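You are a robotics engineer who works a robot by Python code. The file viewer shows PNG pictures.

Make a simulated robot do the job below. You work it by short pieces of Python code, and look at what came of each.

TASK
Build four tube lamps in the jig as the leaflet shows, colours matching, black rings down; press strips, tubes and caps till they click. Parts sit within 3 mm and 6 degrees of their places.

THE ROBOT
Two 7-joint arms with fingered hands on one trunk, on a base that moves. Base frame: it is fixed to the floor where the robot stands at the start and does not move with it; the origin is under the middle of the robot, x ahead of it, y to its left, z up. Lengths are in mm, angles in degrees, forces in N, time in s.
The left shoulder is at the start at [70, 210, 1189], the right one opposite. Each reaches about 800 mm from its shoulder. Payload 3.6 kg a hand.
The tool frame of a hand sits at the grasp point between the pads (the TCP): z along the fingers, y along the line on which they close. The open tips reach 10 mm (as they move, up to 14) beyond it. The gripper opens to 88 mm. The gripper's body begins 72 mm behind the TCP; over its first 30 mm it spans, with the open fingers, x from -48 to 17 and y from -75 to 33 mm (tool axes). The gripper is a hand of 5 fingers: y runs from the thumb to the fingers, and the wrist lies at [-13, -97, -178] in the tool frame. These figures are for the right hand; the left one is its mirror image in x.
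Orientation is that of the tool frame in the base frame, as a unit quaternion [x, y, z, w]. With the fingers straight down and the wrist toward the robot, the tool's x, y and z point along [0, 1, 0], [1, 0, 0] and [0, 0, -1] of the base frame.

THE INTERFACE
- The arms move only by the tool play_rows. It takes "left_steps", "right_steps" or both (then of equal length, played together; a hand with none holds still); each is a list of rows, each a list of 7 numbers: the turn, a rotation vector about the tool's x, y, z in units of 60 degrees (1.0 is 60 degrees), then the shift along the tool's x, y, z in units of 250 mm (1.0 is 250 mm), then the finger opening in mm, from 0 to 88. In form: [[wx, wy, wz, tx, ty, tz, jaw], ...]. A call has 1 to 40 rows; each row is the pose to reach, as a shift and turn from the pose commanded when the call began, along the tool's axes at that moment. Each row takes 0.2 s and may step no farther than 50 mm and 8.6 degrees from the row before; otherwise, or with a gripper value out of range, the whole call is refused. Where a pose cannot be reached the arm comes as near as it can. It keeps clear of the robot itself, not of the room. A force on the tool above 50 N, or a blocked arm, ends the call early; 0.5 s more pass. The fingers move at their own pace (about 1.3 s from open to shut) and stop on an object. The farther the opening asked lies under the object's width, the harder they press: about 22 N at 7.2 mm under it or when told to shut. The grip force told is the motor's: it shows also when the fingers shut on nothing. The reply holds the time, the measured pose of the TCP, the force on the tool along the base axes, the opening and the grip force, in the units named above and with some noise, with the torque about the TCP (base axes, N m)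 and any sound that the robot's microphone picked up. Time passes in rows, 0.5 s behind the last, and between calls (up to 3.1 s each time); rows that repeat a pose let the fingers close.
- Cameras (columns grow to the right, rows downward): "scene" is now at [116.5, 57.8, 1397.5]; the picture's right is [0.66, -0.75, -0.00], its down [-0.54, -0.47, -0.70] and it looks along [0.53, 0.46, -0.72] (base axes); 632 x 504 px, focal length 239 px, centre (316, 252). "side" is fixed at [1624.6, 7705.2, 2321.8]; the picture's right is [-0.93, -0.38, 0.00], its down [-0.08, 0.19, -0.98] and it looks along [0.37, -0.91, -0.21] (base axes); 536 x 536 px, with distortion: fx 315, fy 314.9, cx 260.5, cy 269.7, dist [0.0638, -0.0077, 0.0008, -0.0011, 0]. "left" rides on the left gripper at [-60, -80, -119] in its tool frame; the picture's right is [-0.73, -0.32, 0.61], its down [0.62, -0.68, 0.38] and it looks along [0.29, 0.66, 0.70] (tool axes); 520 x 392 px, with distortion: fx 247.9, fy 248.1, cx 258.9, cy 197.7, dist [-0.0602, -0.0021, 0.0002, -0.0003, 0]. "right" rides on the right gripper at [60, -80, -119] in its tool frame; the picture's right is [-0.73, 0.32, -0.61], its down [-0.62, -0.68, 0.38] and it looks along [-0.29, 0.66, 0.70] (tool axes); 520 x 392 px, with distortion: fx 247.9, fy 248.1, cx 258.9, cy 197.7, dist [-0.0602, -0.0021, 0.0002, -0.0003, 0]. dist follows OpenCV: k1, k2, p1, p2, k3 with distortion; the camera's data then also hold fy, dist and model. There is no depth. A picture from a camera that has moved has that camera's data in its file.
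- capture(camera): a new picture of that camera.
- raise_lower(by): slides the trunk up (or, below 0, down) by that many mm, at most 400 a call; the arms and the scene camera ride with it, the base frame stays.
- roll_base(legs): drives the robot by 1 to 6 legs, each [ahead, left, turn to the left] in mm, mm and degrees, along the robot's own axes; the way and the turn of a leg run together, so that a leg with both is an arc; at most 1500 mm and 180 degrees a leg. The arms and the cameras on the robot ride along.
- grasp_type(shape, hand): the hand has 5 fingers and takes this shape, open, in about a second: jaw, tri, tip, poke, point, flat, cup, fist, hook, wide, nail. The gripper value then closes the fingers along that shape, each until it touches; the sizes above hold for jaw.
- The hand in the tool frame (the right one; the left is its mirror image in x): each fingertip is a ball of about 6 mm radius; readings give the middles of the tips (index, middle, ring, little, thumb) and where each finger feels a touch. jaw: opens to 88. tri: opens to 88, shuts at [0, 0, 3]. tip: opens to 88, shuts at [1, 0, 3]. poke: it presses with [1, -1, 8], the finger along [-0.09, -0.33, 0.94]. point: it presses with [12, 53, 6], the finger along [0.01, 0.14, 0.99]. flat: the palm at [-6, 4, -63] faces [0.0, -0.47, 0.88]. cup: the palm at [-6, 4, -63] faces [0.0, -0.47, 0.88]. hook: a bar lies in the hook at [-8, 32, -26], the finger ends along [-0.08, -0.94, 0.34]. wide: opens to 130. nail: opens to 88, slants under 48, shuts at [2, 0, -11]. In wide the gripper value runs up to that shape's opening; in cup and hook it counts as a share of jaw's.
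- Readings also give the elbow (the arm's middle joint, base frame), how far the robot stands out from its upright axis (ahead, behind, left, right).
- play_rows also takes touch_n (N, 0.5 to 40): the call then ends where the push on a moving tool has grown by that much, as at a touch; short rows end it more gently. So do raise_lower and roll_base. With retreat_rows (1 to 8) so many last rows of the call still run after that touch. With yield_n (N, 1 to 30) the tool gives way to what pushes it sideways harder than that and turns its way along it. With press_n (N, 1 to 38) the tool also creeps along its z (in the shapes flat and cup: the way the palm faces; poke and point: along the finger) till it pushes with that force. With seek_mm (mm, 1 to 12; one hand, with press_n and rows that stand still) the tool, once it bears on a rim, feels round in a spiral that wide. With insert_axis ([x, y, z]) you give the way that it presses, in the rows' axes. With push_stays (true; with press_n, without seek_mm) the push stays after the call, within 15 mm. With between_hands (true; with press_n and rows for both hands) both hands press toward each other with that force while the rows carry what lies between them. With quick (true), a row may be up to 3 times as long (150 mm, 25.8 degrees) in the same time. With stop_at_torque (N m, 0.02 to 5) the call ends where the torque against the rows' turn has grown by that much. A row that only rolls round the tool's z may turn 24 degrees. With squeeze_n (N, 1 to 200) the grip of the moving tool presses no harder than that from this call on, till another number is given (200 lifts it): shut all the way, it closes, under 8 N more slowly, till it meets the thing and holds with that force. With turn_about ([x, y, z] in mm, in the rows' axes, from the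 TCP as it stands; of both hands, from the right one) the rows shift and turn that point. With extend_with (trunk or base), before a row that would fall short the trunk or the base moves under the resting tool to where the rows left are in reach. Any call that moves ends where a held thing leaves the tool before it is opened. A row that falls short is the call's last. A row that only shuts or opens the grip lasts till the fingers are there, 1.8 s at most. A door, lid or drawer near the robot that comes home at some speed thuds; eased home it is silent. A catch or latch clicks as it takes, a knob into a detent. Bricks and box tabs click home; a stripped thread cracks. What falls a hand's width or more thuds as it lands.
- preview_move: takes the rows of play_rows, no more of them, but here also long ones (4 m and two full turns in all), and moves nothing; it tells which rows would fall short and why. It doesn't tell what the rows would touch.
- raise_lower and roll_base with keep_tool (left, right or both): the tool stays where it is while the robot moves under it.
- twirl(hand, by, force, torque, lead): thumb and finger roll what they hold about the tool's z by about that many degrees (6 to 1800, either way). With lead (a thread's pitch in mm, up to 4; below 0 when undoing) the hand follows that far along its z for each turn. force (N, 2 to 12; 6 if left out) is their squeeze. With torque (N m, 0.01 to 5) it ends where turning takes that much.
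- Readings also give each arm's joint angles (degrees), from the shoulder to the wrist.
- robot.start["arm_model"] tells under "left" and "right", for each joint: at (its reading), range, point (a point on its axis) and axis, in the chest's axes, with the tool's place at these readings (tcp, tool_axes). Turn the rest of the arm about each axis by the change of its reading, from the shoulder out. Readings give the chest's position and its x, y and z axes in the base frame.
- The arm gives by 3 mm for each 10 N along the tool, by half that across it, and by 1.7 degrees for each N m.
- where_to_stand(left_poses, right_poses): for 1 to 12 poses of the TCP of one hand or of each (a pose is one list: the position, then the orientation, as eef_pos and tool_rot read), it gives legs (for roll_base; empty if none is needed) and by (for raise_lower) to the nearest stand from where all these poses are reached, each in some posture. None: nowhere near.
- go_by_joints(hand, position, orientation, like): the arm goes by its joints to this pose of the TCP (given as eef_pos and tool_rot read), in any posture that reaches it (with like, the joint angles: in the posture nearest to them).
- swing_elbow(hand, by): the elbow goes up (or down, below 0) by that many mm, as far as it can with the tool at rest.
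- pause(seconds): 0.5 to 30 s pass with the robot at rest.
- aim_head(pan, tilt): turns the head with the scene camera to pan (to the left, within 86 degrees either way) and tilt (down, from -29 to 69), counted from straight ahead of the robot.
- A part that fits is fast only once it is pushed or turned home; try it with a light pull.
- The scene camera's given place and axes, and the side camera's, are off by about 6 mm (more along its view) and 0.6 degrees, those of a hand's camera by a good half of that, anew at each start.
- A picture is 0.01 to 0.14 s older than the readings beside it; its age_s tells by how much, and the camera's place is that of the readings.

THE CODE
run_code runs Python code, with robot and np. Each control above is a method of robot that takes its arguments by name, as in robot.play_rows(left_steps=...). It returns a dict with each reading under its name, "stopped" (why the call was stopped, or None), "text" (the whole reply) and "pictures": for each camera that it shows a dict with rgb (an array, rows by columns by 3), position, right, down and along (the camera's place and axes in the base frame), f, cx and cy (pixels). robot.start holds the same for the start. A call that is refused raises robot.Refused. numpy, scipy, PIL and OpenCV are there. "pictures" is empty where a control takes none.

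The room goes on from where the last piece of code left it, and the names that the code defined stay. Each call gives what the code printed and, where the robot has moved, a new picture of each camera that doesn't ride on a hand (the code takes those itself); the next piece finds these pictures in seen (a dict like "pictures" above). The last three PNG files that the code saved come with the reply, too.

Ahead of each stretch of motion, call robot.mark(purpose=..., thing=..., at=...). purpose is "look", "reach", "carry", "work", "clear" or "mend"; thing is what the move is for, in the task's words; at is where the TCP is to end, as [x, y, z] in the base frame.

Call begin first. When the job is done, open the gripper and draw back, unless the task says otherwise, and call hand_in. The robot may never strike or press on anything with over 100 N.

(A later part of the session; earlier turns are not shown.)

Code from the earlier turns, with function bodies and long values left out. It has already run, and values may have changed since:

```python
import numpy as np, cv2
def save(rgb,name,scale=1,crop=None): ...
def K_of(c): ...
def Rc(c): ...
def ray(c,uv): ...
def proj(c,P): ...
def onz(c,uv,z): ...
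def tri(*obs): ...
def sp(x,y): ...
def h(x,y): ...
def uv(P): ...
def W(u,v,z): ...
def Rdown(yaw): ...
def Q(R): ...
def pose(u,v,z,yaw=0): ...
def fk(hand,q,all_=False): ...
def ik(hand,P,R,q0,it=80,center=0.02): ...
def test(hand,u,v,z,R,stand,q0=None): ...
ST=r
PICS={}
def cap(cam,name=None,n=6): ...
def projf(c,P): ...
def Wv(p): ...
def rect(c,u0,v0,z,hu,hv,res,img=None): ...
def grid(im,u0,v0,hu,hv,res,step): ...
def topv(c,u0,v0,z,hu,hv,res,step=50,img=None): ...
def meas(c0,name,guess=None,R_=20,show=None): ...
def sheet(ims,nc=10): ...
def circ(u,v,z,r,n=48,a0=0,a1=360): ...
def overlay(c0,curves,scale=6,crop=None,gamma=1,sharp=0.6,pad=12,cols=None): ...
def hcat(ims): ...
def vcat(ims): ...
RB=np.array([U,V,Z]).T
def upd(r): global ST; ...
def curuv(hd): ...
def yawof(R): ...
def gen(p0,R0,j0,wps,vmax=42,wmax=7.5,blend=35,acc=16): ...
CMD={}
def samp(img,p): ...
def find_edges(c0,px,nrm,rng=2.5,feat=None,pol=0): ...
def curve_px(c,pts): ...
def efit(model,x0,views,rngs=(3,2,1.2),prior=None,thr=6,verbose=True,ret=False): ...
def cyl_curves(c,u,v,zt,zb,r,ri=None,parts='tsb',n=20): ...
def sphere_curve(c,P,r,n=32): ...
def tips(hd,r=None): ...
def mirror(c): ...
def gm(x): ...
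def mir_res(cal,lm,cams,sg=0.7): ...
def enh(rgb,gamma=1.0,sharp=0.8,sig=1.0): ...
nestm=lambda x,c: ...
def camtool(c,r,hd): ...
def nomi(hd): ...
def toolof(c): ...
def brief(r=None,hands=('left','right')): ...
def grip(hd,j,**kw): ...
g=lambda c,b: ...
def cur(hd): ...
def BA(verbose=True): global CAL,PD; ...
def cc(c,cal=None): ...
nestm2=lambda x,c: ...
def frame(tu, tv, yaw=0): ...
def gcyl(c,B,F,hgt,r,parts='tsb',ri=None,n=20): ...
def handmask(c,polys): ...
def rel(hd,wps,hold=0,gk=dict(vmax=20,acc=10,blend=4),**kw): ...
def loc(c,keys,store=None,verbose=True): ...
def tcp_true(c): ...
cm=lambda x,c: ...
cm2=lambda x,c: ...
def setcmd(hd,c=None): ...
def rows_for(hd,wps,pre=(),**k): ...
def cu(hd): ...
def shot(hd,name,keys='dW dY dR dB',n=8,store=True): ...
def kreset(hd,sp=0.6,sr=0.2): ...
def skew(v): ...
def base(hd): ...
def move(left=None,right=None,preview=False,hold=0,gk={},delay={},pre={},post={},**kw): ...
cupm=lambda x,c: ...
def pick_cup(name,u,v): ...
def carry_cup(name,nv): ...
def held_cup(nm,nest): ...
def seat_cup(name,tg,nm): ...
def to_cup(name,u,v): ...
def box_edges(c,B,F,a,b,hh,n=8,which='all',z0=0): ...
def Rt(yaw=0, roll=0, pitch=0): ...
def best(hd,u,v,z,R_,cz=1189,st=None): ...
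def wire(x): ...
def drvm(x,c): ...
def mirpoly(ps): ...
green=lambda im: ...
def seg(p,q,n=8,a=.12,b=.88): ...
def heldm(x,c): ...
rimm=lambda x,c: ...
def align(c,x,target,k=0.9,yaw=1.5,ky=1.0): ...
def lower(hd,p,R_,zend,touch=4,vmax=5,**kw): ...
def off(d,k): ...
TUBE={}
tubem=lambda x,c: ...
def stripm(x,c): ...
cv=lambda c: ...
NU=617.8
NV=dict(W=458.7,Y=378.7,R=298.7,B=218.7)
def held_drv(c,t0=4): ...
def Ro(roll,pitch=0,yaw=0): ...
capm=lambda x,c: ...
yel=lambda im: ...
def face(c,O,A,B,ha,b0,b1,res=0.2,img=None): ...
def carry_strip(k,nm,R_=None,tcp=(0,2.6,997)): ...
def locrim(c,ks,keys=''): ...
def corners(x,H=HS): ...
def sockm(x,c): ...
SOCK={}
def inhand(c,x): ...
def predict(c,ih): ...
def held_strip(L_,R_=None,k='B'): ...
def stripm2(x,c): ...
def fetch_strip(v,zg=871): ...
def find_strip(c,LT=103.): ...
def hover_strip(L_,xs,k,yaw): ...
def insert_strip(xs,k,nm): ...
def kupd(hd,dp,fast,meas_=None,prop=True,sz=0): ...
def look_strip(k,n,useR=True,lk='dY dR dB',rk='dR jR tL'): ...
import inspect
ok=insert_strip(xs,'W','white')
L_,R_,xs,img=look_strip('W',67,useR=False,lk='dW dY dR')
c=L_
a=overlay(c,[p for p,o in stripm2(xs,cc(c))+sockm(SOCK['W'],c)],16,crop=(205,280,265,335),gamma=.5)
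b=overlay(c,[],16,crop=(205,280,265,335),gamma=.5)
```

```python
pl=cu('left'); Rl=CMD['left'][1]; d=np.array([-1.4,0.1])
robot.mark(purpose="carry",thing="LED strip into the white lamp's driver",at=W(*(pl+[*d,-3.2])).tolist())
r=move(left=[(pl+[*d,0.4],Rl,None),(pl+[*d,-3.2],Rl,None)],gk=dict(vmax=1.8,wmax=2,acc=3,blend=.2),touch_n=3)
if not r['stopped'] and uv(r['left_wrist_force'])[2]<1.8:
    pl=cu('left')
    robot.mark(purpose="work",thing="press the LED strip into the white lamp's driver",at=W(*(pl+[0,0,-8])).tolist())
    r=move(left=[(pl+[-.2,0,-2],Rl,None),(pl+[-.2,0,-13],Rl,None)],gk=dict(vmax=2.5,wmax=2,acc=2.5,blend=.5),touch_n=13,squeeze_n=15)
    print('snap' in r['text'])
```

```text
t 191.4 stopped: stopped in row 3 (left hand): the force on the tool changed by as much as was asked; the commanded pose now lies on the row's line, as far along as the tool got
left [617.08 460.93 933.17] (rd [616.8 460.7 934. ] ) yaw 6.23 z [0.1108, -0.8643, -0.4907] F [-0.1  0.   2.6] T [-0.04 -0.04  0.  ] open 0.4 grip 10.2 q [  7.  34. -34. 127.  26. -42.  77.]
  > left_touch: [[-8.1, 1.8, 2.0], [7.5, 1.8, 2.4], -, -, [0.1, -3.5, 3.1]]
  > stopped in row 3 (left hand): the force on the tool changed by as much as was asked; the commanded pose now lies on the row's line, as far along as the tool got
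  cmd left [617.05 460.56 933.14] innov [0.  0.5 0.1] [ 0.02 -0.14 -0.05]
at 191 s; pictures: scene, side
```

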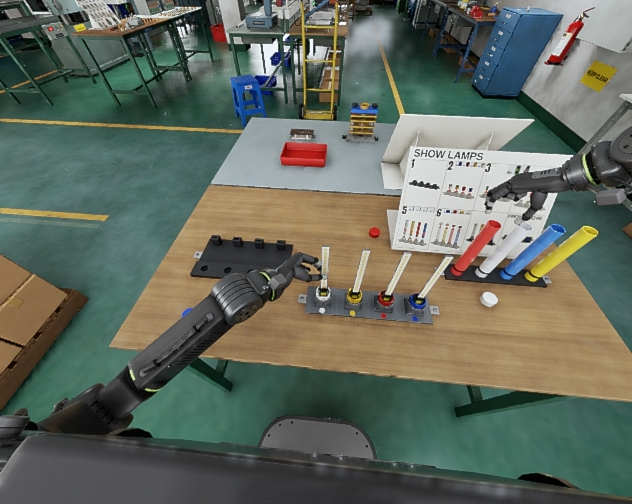

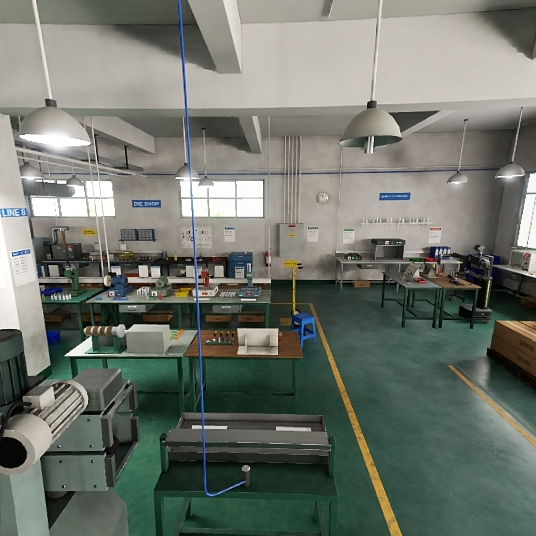

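```python
Lp=L_
L_,R_,xs,img=look_strip('W',68,useR=False,lk='dW dY dR')
print(xs, SOCK['W'])
c=L_
a=overlay(c,[p for p,o in stripm2(xs,cc(c))+sockm(SOCK['W'],c)],16,crop=(205,280,265,335),gamma=.5)
b=overlay(c,[],16,crop=(205,280,265,335),gamma=.5)
save(hcat([a,b]),'a.png')
save(hcat([overlay(R_,[p for p,o in stripm2(xs,cc(R_))+sockm(SOCK['W'],R_)],12,crop=(40,0,100,60),gamma=.6),overlay(PICS['L65'],[],16,crop=(205,280,265,335),gamma=.5)]),'b.png')
```

```text
loc ['dW', 'dY', 'dR'] [-0.   -0.06 -0.05 -0.12  0.12 -0.31] cost 1.0
L68 tcp [617.08 461.54 932.34]
loc ['dR', 'jR', 'tL'] [-0.06  0.04 -0.04 -0.13  0.31  0.47] cost 1.7
R68 tcp [ 746.62   72.25 1033.06]
fit [619.94 458.76 865.52  -2.05  -0.21   1.98   0.45] sd [0.15 0.16 0.18 0.41 0.32 0.72 0.01] n 64 med px 0.08
in hand [56.79  0.4  35.43] axis [-0.872, -0.004, -0.49] normal [-0.041, 0.997, 0.064]
[619.94 458.76 865.52  -2.05  -0.21   1.98   0.45] [617.85 459.02 868.61   2.41]
at 191 s; pictures: a.png, b.png
```

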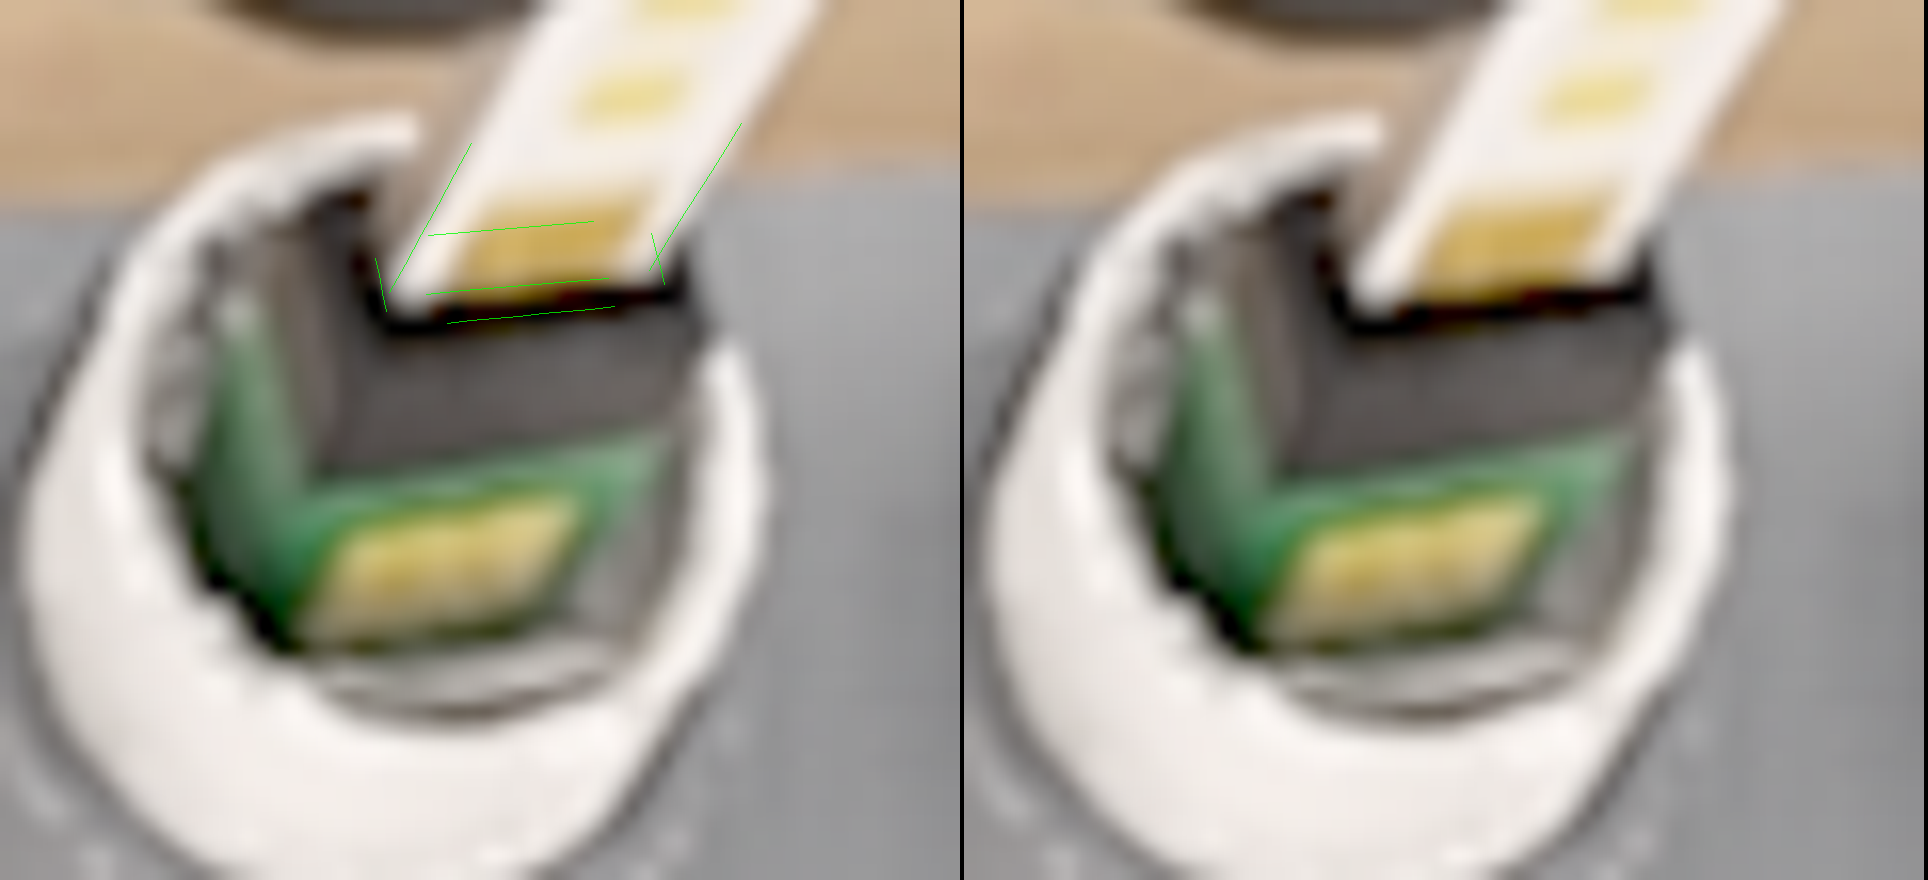

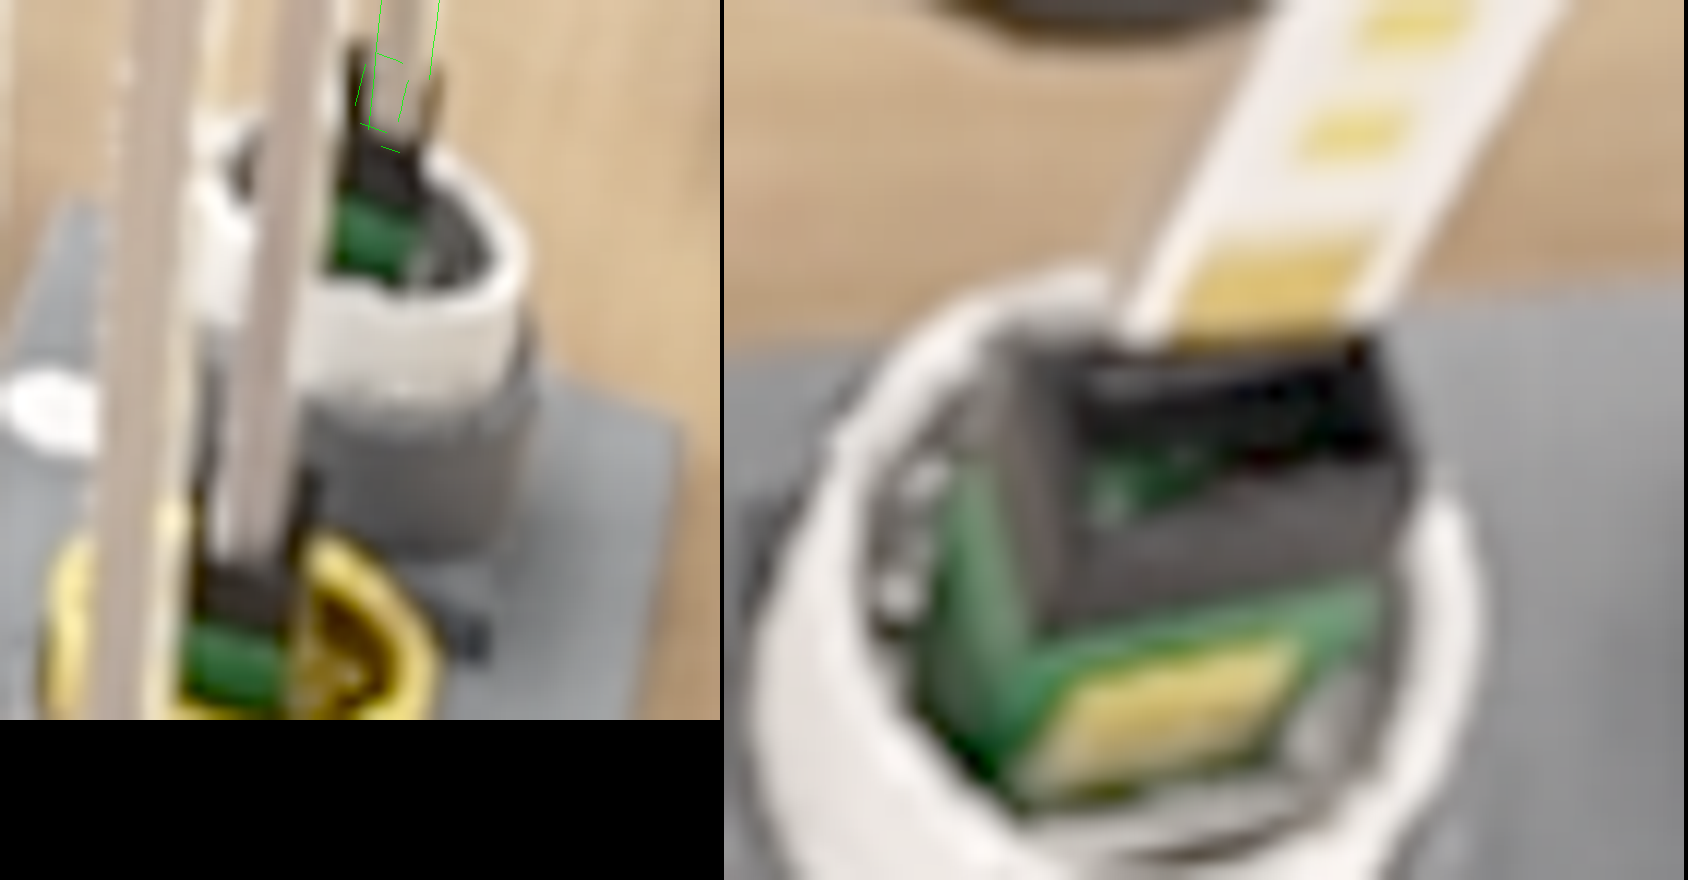

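```python
pl=cu('left'); Rl=CMD['left'][1]
robot.mark(purpose="carry",thing="LED strip off the slot's edge and over the slot",at=W(*(pl+[0,0,3])).tolist())
r=move(left=[(pl+[0,0,3],Rl,None)],gk=dict(vmax=3,wmax=2,acc=3,blend=.2),hold=1)
L_,R_,xs,img=look_strip('W',69,useR=False,lk='dW dY dR')
c=L_
a=overlay(c,[p for p,o in stripm2(xs,cc(c))+sockm(SOCK['W'],c)],16,crop=(205,280,265,335),gamma=.5)
save(hcat([a,overlay(R_,[p for p,o in stripm2(xs,cc(R_))+sockm(SOCK['W'],R_)],14,crop=(40,0,100,60),gamma=.6)]),'a.png')
```

```text
t 192.3 stopped: None
left [617.39 461.15 936.51] (rd [618.1 460.9 937.8] ) yaw 6.24 z [0.1102, -0.8638, -0.4917] F [-0.3  0.   0. ] T [-0.02  0.01  0.02] open 0.3 grip 10.3 q [  7.  34. -33. 128.  26. -43.  78.]
  > left_touch: [[-8.0, 2.5, 3.4], [8.2, 1.9, 3.0], -, -, [-0.3, -3.8, 3.1]]
  cmd left [617.12 460.69 936.3 ] innov [0.3 0.6 0.4] [ 0.07 -0.03 -0.03]
loc ['dW', 'dY', 'dR'] [ 0.06 -0.03 -0.06 -0.14 -0.42 -0.29] cost 1.2
L69 tcp [616.9  461.69 935.74]
loc ['dR', 'jR', 'tL'] [-0.05  0.04 -0.04 -0.12  0.32  0.48] cost 1.8
R69 tcp [ 746.54   72.19 1033.29]
fit [619.8  457.32 868.41  -2.11   1.35   1.96   0.45] sd [0.15 0.15 0.2  0.39 0.29 0.74 0.01] n 66 med px 0.09
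in hand [56.4   0.23 37.14] axis [-0.857, -0.002, -0.515] normal [-0.04, 0.997, 0.064]
at 192 s; pictures: scene, side, a.png
```

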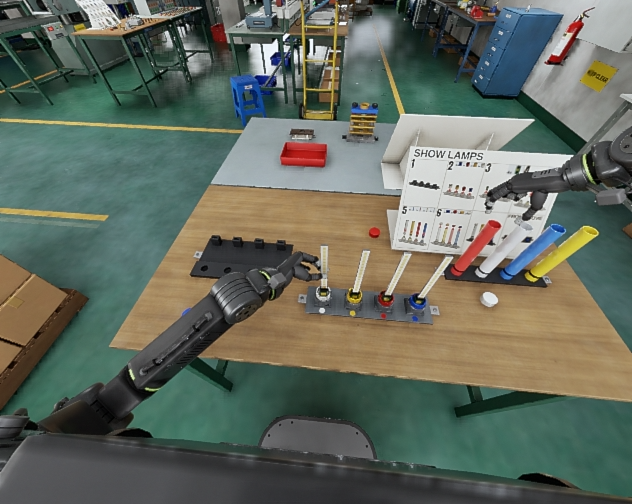

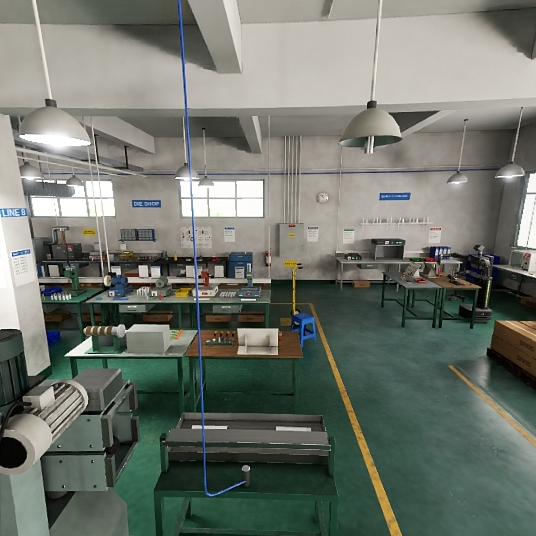

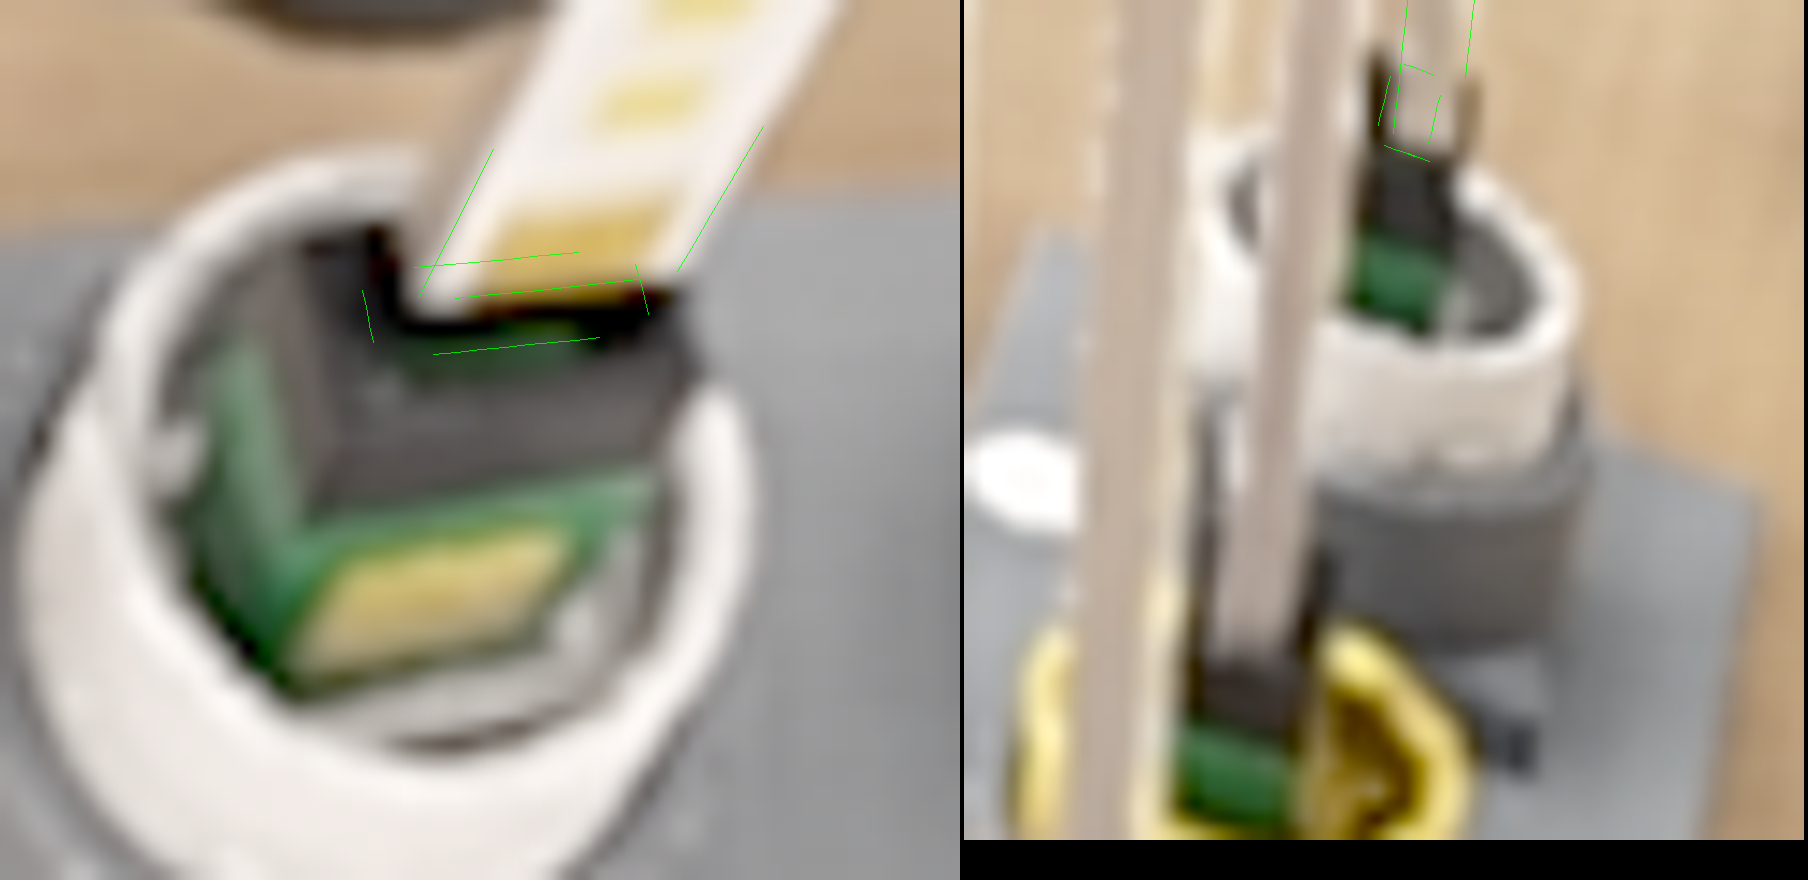

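```python
p,Rn=align(L_,xs,(617.9,458.8,868.4),k=0.85,yaw=1.8,ky=0.8); print(p-cu('left'))
robot.mark(purpose="carry",thing="LED strip over its slot",at=W(*p).tolist())
move(left=[(p,Rn,None)],gk=dict(vmax=2,wmax=1.0,acc=2),hold=1)
L_,R_,xs,img=look_strip('W',70,useR=False,lk='dW dY dR')
c=L_
a=overlay(c,[p for p,o in stripm2(xs,cc(c))+sockm(SOCK['W'],c)],16,crop=(205,280,265,335),gamma=.5)
save(hcat([a,overlay(R_,[p for p,o in stripm2(xs,cc(R_))+sockm(SOCK['W'],R_)],14,crop=(40,0,100,60),gamma=.6)]),'a.png')
```

```text
[ 0.07  0.73 -0.44]
t 193.2 stopped: None
left [617.68 461.8  937.02] (rd [618.  461.4 937.5] ) yaw 6.36 z [0.0975, -0.8554, -0.5088] F [-0.4 -0.1 -0.7] T [0.01 0.02 0.04] open 0.3 grip 10.5 q [  8.  34. -33. 128.  27. -46.  78.]
  > left_touch: [[-8.8, 1.9, 3.2], [7.2, 2.1, 2.8], -, -, [0.3, -2.7, 2.7]]
  cmd left [617.3  461.5  936.23] innov [0.5 0.4 1.2] [-0.15 -0.06  0.17]
loc ['dW', 'dY', 'dR'] [-0.05 -0.04  0.05 -0.1   0.51  0.18] cost 0.9
L70 tcp [617.12 462.28 935.9 ]
loc ['dR', 'jR', 'tL'] [-0.05  0.04 -0.04 -0.15  0.29  0.46] cost 1.5
R70 tcp [ 746.71   72.23 1033.18]
fit [617.78 459.28 868.55  -0.53   0.43   2.09   0.45] sd [0.18 0.18 0.24 0.42 0.31 0.81 0.01] n 64 med px 0.08
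in hand [56.38  0.13 36.96] axis [-0.856, -0.005, -0.517] normal [-0.043, 0.997, 0.061]
at 193 s; pictures: scene, side, a.png
```

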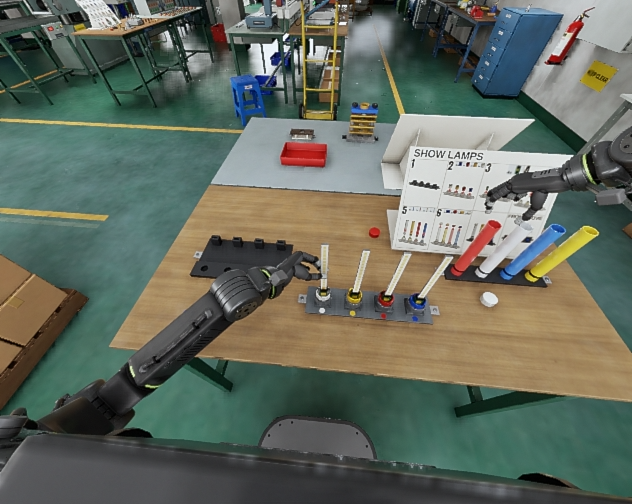

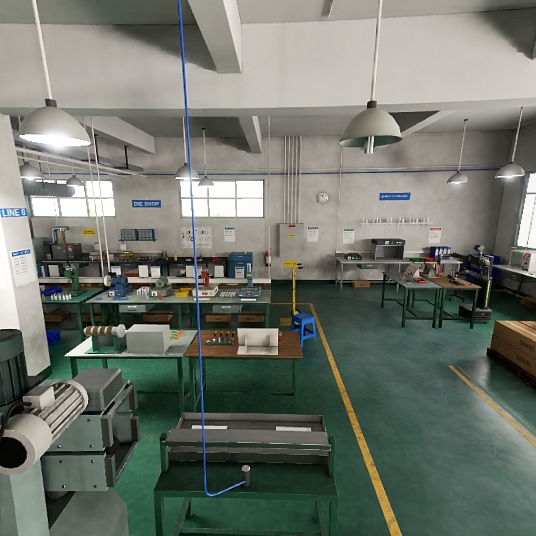

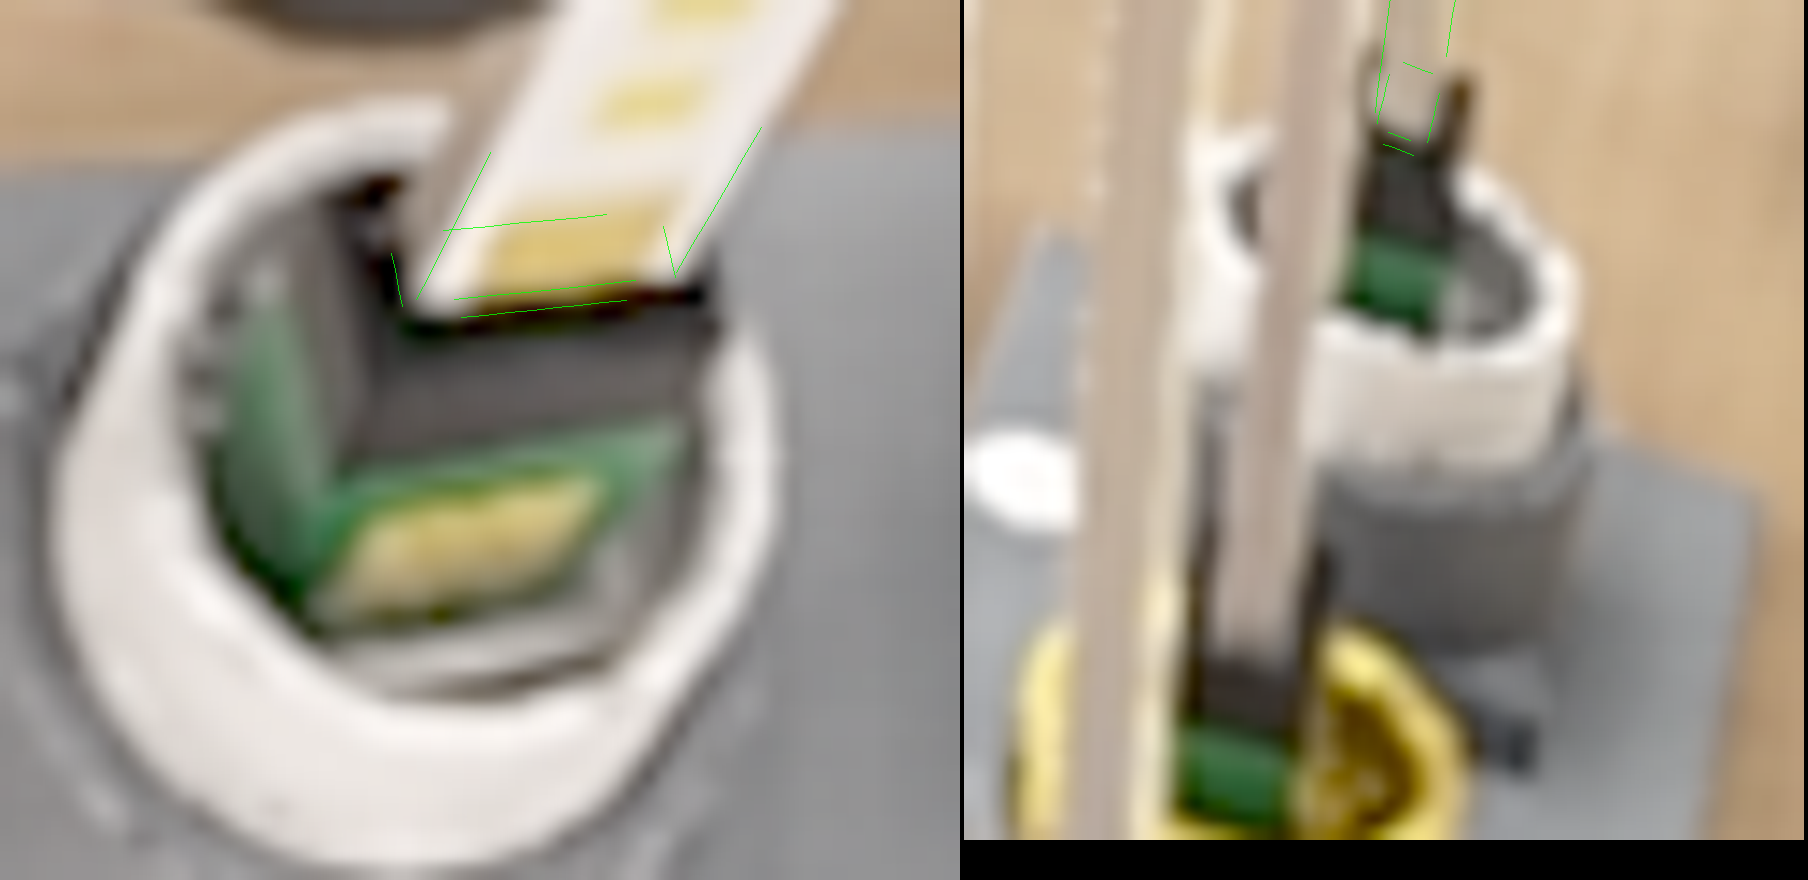

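```python
pl=cu('left'); Rl=CMD['left'][1]; d=np.array([0.15,-0.4])
robot.mark(purpose="carry",thing="LED strip into the white lamp's driver",at=W(*(pl+[*d,-5])).tolist())
r=move(left=[(pl+[*d,-.5],Rl,None),(pl+[*d,-5.2],Rl,None)],gk=dict(vmax=2,wmax=2,acc=2,blend=.2),touch_n=3)
if not r['stopped'] and uv(r['left_wrist_force'])[2]<1.8:
    pl=cu('left')
    robot.mark(purpose="work",thing="press the LED strip into the white lamp's driver",at=W(*(pl+[0,0,-8])).tolist())
    r=move(left=[(pl+[0,-.2,-2],Rl,None),(pl+[0,-.2,-13],Rl,None)],gk=dict(vmax=2.5,wmax=2,acc=2.5,blend=.5),touch_n=13,squeeze_n=15)
    print('snap' in r['text'])
```

```text
t 194.2 stopped: None
left [616.63 460.6  931.08] (rd [616.1 460.  930.4] ) yaw 6.29 z [0.096, -0.8554, -0.509] F [ 0.   0.1 -0.6] T [ 0.01 -0.03 -0.01] open 0.3 grip 10.0 q [  8.  33. -34. 128.  27. -45.  78.]
  > left_touch: [[-7.2, 2.2, 3.6], [7.9, 1.7, 3.7], -, -, [0.8, -3.0, 2.8]]
  cmd left [617.29 461.01 931.05] innov [-0.8 -0.5  0. ] [-0.11 -0.    0.07]
t 196.1 stopped: None
left [616.28 460.65 922.49] (rd [616.1 460.  922.2] ) yaw 6.29 z [0.0979, -0.8571, -0.5058] F [-0.3 -0.5  7.4] T [-0.   -0.03 -0.01] open 0.3 grip 15.2 q [  7.  33. -34. 126.  27. -42.  77.]
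  > left_touch: [[-2.8, 2.0, 3.2], [5.8, 2.4, 3.1], -, -, [-2.2, -3.1, 3.7]]
  > heard: snap
  cmd left [617.26 460.8  918.16] innov [-0.9  0.   2.1] [-0.3  -0.22  0.07]
True
at 196 s; pictures: scene, side
```

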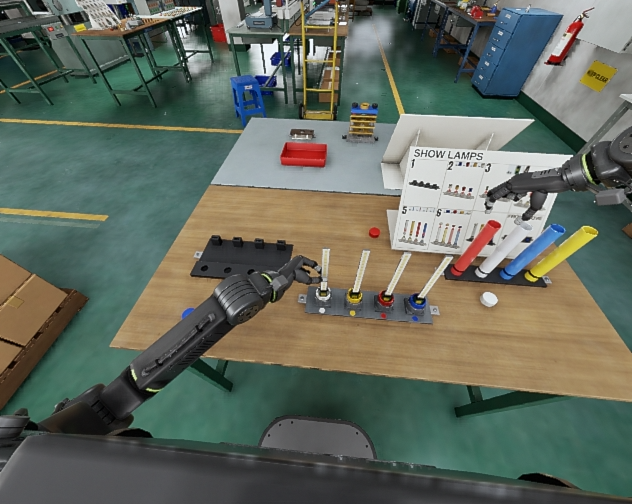

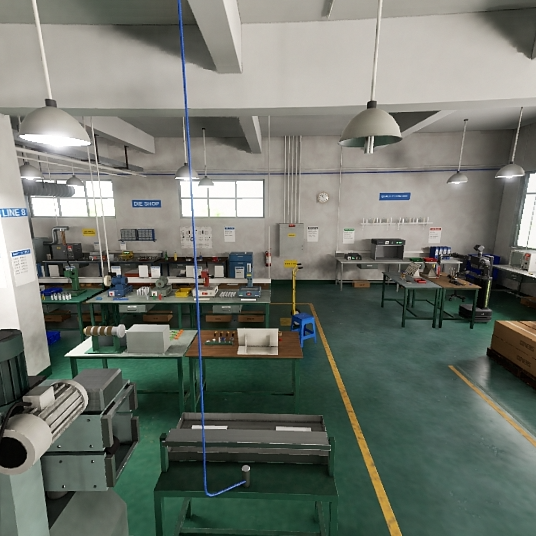

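```python
print(ST['right_joints'] if 'right_joints' in ST else [k for k in ST])
for cz in (1190,1260,1330,1400):
    print('cz',cz)
    for nm,(u,v,z,yaws) in dict(tR=(747,74,990,(55,30)),tW=(748,4,990,(45,20)),tB=(748,-66,990,(30,0)),tY=(748,-136,990,(10,-20)),hB=(618,219,1230,(30,55)),hR=(618,299,1230,(40,60)),hW=(618,459,1230,(50,75)),lW=(618,459,1023,(50,75)),lB=(618,219,1023,(30,55))).items():
        print('  ',nm,[(y,)+best('right',u,v,z,Rdown(y),cz,st=(174,444))[:2] for y in yaws])
```

```text
['stopped', 'text', 'time', 'left_eef_pos', 'left_tool_rot', 'left_wrist_force', 'left_wrist_torque', 'left_opening', 'left_grip_force', 'left_shape', 'left_fingertips', 'left_touch', 'left_joint angles', 'left_elbow', 'right_eef_pos', 'right_tool_rot', 'right_wrist_force', 'right_wrist_torque', 'right_opening', 'right_grip_force', 'right_shape', 'right_fingertips', 'right_joint angles', 'right_elbow', "left joints allow a turn about the tool's z of", 'trunk travel left (down, up)', 'robot x, y, heading', 'stands out', 'chest position', 'chest axes', 'head pan, tilt', 'heard', 'pictures']
cz 1190
   tR [(55, np.float64(0.0), -17), (30, np.float64(0.0), -29)]
   tW [(45, np.float64(0.0), -16), (20, np.float64(0.0), -29)]
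   tB [(30, np.float64(0.0), -18), (0, np.float64(0.0), -31)]
   tY [(10, np.float64(0.0), -23), (-20, np.float64(0.0), -30)]
   hB [(30, np.float64(0.0), -7), (55, np.float64(0.0), -6)]
   hR [(40, np.float64(0.0), -12), (60, np.float64(0.0), -11)]
   hW [(50, np.float64(0.0), -18), (75, np.float64(0.0), -15)]
   lW [(50, np.float64(0.0), -25), (75, np.float64(0.0), -30)]
   lB [(30, np.float64(0.0), -14), (55, np.float64(0.0), -23)]
cz 1260
   tR [(55, np.float64(0.0), -22), (30, np.float64(0.0), -37)]
   tW [(45, np.float64(0.0), -21), (20, np.float64(0.0), -38)]
   tB [(30, np.float64(0.0), -24), (0, np.float64(0.0), -40)]
   tY [(10, np.float64(0.0), -29), (-20, np.float64(0.0), -39)]
   hB [(30, np.float64(0.0), -12), (55, np.float64(0.0), -12)]
   hR [(40, np.float64(0.0), -17), (60, np.float64(0.0), -17)]
   hW [(50, np.float64(0.0), -23), (75, np.float64(0.0), -21)]
   lW [(50, np.float64(0.0), -26), (75, np.float64(0.0), -34)]
   lB [(30, np.float64(0.0), -16), (55, np.float64(0.0), -24)]
cz 1330
   tR [(55, np.float64(0.0), -32), (30, np.float64(0.0), -45)]
   tW [(45, np.float64(0.0), -31), (20, np.float64(0.0), -45)]
   tB [(30, np.float64(0.0), -26), (0, np.float64(0.0), -49)]
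   tY [(10, np.float64(0.0), -24), (-20, np.float64(0.0), -48)]
   hB [(30, np.float64(0.0), -16), (55, np.float64(0.0), -19)]
   hR [(40, np.float64(0.0), -17), (60, np.float64(0.0), -22)]
   hW [(50, np.float64(0.0), -25), (75, np.float64(0.0), -26)]
   lW [(50, np.float64(0.0), -29), (75, np.float64(0.0), -38)]
   lB [(30, np.float64(0.0), -20), (55, np.float64(0.0), -29)]
cz 1400
   tR [(55, np.float64(0.0), -34), (30, np.float64(0.0), -49)]
   tW [(45, np.float64(0.0), -30), (20, np.float64(0.0), -48)]
   tB [(30, np.float64(4.5), -15), (0, np.float64(0.0), -50)]
   tY [(10, np.float64(22.1), 0), (-20, np.float64(0.0), -35)]
   hB [(30, np.float64(0.0), -14), (55, np.float64(0.0), -23)]
   hR [(40, np.float64(0.0), -15), (60, np.float64(0.0), -22)]
   hW [(50, np.float64(0.0), -25), (75, np.float64(0.0), -30)]
   lW [(50, np.float64(0.0), -33), (75, np.float64(0.0), -45)]
   lB [(30, np.float64(0.0), -28), (55, np.float64(0.0), -36)]
at 196 s; pictures: none, as the robot has not moved
```

```python
R_=shot('right','R71','dR jR tL',store=False); S=shot('scene','S71','dY dR dB jL jR cL cR tL tR',store=False)
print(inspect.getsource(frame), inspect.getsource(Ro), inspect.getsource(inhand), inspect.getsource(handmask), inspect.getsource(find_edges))
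def tubeg(x,c,parts='tsb',ri=None):
    return gcyl(c,x[:3],frame(x[3],x[4],0),x[5],x[6],parts,ri,24)
for k in 'RW':
    t=TUBE[k]
    x=efit(tubeg,[t[0],t[1],806,0,0,194,14.4],[R_,S],prior=[3,3,3,2,2,5,1],rngs=(2,1.5,1))
    print(k,'top',x[:3]+frame(x[3],x[4],0)[:,2]*x[5])
    globals()['xt'+k]=x
save(overlay(R_,[p for k in (xtR,xtW) for p,o in tubeg(k,cc(R_))],7,gamma=.8),'a.png')
```

```text
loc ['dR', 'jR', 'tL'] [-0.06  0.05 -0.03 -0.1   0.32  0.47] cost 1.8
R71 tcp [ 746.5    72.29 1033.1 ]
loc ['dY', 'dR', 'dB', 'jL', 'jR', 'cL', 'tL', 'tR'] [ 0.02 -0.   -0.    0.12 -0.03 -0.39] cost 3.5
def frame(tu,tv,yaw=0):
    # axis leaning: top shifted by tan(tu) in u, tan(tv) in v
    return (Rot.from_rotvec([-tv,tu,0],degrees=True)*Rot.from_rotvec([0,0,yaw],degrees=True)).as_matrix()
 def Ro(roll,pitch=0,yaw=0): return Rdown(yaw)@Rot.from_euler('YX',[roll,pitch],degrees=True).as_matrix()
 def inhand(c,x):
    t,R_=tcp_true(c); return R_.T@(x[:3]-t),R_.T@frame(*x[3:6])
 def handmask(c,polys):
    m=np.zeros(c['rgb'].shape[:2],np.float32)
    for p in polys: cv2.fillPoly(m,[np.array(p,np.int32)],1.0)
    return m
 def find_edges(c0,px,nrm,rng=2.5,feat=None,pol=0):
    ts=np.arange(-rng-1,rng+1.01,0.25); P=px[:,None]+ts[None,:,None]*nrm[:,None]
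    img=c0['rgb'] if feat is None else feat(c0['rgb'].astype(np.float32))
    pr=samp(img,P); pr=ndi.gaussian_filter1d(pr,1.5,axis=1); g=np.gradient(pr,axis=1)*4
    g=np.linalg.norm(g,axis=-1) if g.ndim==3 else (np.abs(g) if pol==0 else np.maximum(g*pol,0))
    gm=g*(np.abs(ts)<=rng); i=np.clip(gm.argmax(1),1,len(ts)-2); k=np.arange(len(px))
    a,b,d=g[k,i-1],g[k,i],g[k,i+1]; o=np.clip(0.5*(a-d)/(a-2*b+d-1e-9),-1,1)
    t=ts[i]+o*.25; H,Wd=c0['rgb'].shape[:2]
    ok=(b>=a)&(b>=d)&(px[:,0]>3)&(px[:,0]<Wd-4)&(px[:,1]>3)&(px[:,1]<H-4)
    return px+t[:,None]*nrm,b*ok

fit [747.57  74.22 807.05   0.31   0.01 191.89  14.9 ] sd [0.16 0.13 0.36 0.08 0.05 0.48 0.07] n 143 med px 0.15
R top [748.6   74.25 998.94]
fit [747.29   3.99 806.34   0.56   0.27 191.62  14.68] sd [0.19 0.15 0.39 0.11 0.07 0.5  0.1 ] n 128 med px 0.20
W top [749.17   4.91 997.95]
at 196 s; pictures: a.png
```

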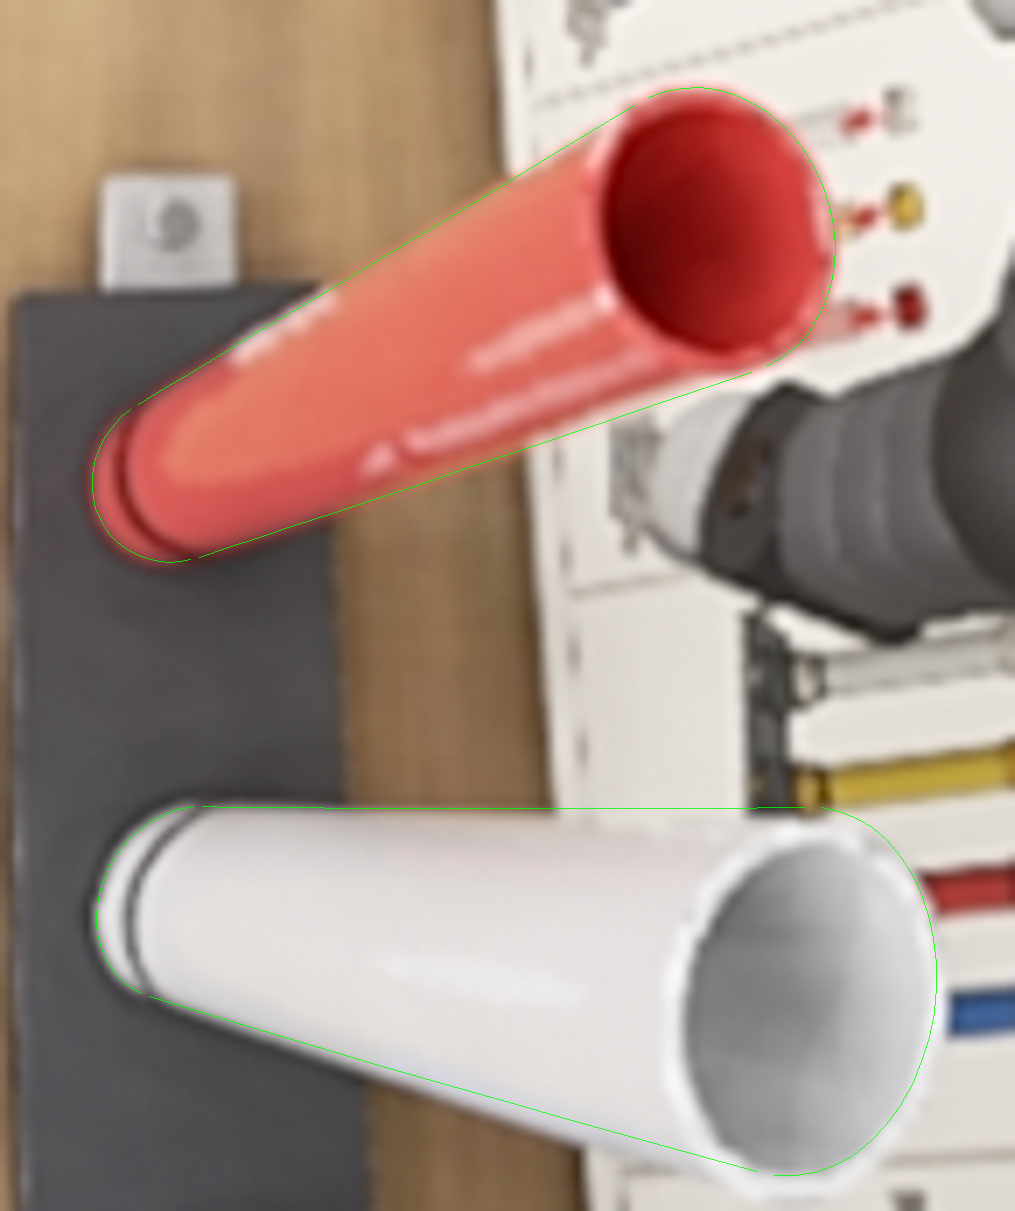

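```python
def simcam(hd,p,R_,ref):
    c=dict(cc(ref)); t,Rr=tcp_true(ref)
    M=RB.T@R_@Rr.T  # table-frame rotation
    for k in('right','down','along'): c[k]=RB@(M@uv(c[k]))
    c['position']=Wv(np.array(p,float)+M@(uv(c['position'])-t)); return c
ref=PICS['L70']
for p,R_ in [((572,535,920),Ro(-60,-6)),((560,525,920),Ro(-60,-6,-10)),((560,525,930),Ro(-60,-6,10)),((550,515,920),Ro(-60,-6,15))]:
    c=simcam('left',p,R_,ref); print(p,'cam',uv(c['position']).round(0),best('left',*p,R_,1190,st=(174,444))[:2],best('left',*p,R_,1300,st=(174,444))[:2])
    for k in 'WYRB': print('   ',k,projf(c,Wv(np.array([[NU,NV[k],850],[NU,NV[k],1035]]))).round(0).tolist())
```

```text
(572, 535, 920) cam [ 477.  602. 1030.] (np.float64(0.0), -11) (np.float64(0.0), -31)
    W [[295.0, 255.0], [404.0, 74.0]]
    Y [[352.0, 254.0], [467.0, 105.0]]
    R [[397.0, 253.0], [508.0, 127.0]]
    B [[432.0, 252.0], [536.0, 143.0]]
(560, 525, 920) cam [ 478.  607. 1030.] (np.float64(0.0), -14) (np.float64(0.0), -33)
    W [[271.0, 239.0], [361.0, 56.0]]
    Y [[323.0, 231.0], [418.0, 83.0]]
    R [[363.0, 225.0], [455.0, 101.0]]
    B [[394.0, 221.0], [479.0, 114.0]]
(560, 525, 930) cam [ 455.  574. 1040.] (np.float64(0.0), -4) (np.float64(0.0), -24)
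    W [[290.0, 262.0], [395.0, 88.0]]
    Y [[352.0, 269.0], [472.0, 123.0]]
    R [[404.0, 275.0], [526.0, 150.0]]
    B [[446.0, 280.0], [563.0, 171.0]]
(550, 515, 920) cam [ 441.  555. 1030.] (np.float64(0.0), -3) (np.float64(0.0), -23)
    W [[290.0, 252.0], [394.0, 70.0]]
    Y [[354.0, 265.0], [479.0, 110.0]]
    R [[410.0, 276.0], [540.0, 144.0]]
    B [[457.0, 285.0], [581.0, 171.0]]
at 196 s; pictures: none, as the robot has not moved
```

```python
for p,R_ in [((565,555,935),Ro(-60,-6,-5)),((555,550,935),Ro(-60,-6,-5)),((550,550,950),Ro(-55,-6,-5)),((555,550,935),Ro(-55,-6,-5)),((555,550,935),Ro(-60,-14,-12))]:
    c=simcam('left',p,R_,ref); print(p,'cam',uv(c['position']).round(0),best('left',*p,R_,1190,st=(174,444))[:2],best('left',*p,R_,1300,st=(174,444))[:2],'thumb',projf(c,np.array([W(*p)+R_@[0,-19,2]])).round(0))
    for k in 'WYRB': print('   ',k,projf(c,Wv(np.array([[NU,NV[k],850],[NU,NV[k],1035]]))).round(0).tolist())
```

```text
(565, 555, 935) cam [ 476.  630. 1045.] (np.float64(0.0), -11) (np.float64(0.0), -30) thumb [[274. 271.]]
    W [[296.0, 253.0], [392.0, 94.0]]
    Y [[346.0, 248.0], [444.0, 115.0]]
    R [[384.0, 244.0], [479.0, 130.0]]
    B [[415.0, 240.0], [504.0, 141.0]]
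(555, 550, 935) cam [ 466.  625. 1045.] (np.float64(0.0), -10) (np.float64(0.0), -28) thumb [[274. 271.]]
    W [[289.0, 247.0], [379.0, 88.0]]
    Y [[339.0, 242.0], [433.0, 110.0]]
    R [[378.0, 239.0], [470.0, 125.0]]
    B [[409.0, 236.0], [496.0, 137.0]]
(550, 550, 950) cam [ 460.  615. 1066.] (np.float64(0.0), -5) (np.float64(0.0), -22) thumb [[274. 271.]]
    W [[291.0, 247.0], [362.0, 93.0]]
    Y [[341.0, 240.0], [423.0, 106.0]]
    R [[382.0, 233.0], [466.0, 116.0]]
    B [[414.0, 228.0], [496.0, 124.0]]
(555, 550, 935) cam [ 465.  615. 1051.] (np.float64(0.0), -7) (np.float64(0.0), -25) thumb [[274. 271.]]
    W [[297.0, 242.0], [375.0, 75.0]]
    Y [[348.0, 235.0], [437.0, 93.0]]
    R [[389.0, 229.0], [479.0, 105.0]]
    B [[422.0, 224.0], [508.0, 115.0]]
(555, 550, 935) cam [ 459.  626. 1038.] (np.float64(0.0), -10) (np.float64(0.0), -29) thumb [[274. 271.]]
    W [[289.0, 253.0], [370.0, 92.0]]
    Y [[338.0, 249.0], [423.0, 113.0]]
    R [[377.0, 245.0], [460.0, 128.0]]
    B [[408.0, 242.0], [487.0, 139.0]]
at 196 s; pictures: none, as the robot has not moved
```

```python
pl=cu('left'); Rl=CMD['left'][1]; Pw=(574,558,925); Rw=Ro(-60,-6,-3)
robot.mark(purpose="clear",thing="LED strip of the white lamp",at=W(*Pw).tolist())
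move(left=[(pl+[-3,35,6],Rl,26),(Pw,Rw,24)],pre=dict(left=[24]),gk=dict(blend=20,acc=13))
def tube_tcp(top,yaw,dz=-11):
    a=np.radians(yaw); return np.array([top[0]-0.9*np.cos(a),top[1]-0.9*np.sin(a),top[2]+dz])
g=tube_tcp((748.2,74.3,999),55)-[0,0.9,0]
robot.mark(purpose="reach",thing="red tube",at=W(*g).tolist())
move(right=[(g+[0,0,22],Rdown(55),44),(g,Rdown(55),40)],gk=dict(vmax=20,acc=10,blend=8),post=dict(right=[0]),squeeze_n=12)
print(ST['right_fingertips'])
R_=shot('right','R72','dR jR tL',store=False); L_=shot('left','L72','dW dY dR dB',store=False)
save(hcat([enh(L_['rgb'],.7,.5),enh(R_['rgb'],.7,.5)]),'b.png',1.8)
```

```text
t 199.9 stopped: None
left [573.54 558.34 924.13] (rd [573.1 557.4 924. ] ) yaw 2.26 z [0.0586, -0.8637, -0.5007] F [ 0.1 -0.5  0.5] T [ 0.   -0.02  0.  ] open 24.7 grip 0.0 q [ -5.  60. -26. 131.  44. -20.  72.]
  cmd left [573.96 558.02 924.96] innov [-0.5  0.3 -0.9] [0.21 0.19 0.07]
t 202.7 stopped: None
right [746.46  75.42 988.42] (rd [746.5  74.5 988.6] ) yaw 54.77 z [0.0043, -0.0025, -1.0] F [ 0.2  0.5 -0.4] T [ 0.    0.   -0.02] open 22.3 grip 12.1 q [  97.   64. -105.   74.  126.  -58.  -56.]
  > right_touch: [[5.8, 11.6, 1.8], [-7.4, 12.6, 2.9], -, -, [0.0, -15.0, 2.5]]
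  cmd right [746.7   74.93 988.35] innov [-1.2  2.8  0.4] [-0.15 -0.25 -0.23]
[[8.1, 14.8, 2.6], [-8.0, 17.1, 2.4], [-21.2, -6.7, -51.7], [-30.5, -6.5, -57.3], [0.2, -18.6, 1.7]]
loc ['dR', 'jR', 'tL'] [-0.06  0.12 -0.09  0.62  0.85  0.33] cost 3.5
R72 tcp [747.44  75.32 988.24]
loc ['dW', 'dY', 'dR', 'dB'] [ 0.03 -0.02  0.06  0.35 -0.32  0.41] cost 2.2
L72 tcp [574.49 559.04 924.34]
at 203 s; pictures: scene, side, b.png
```

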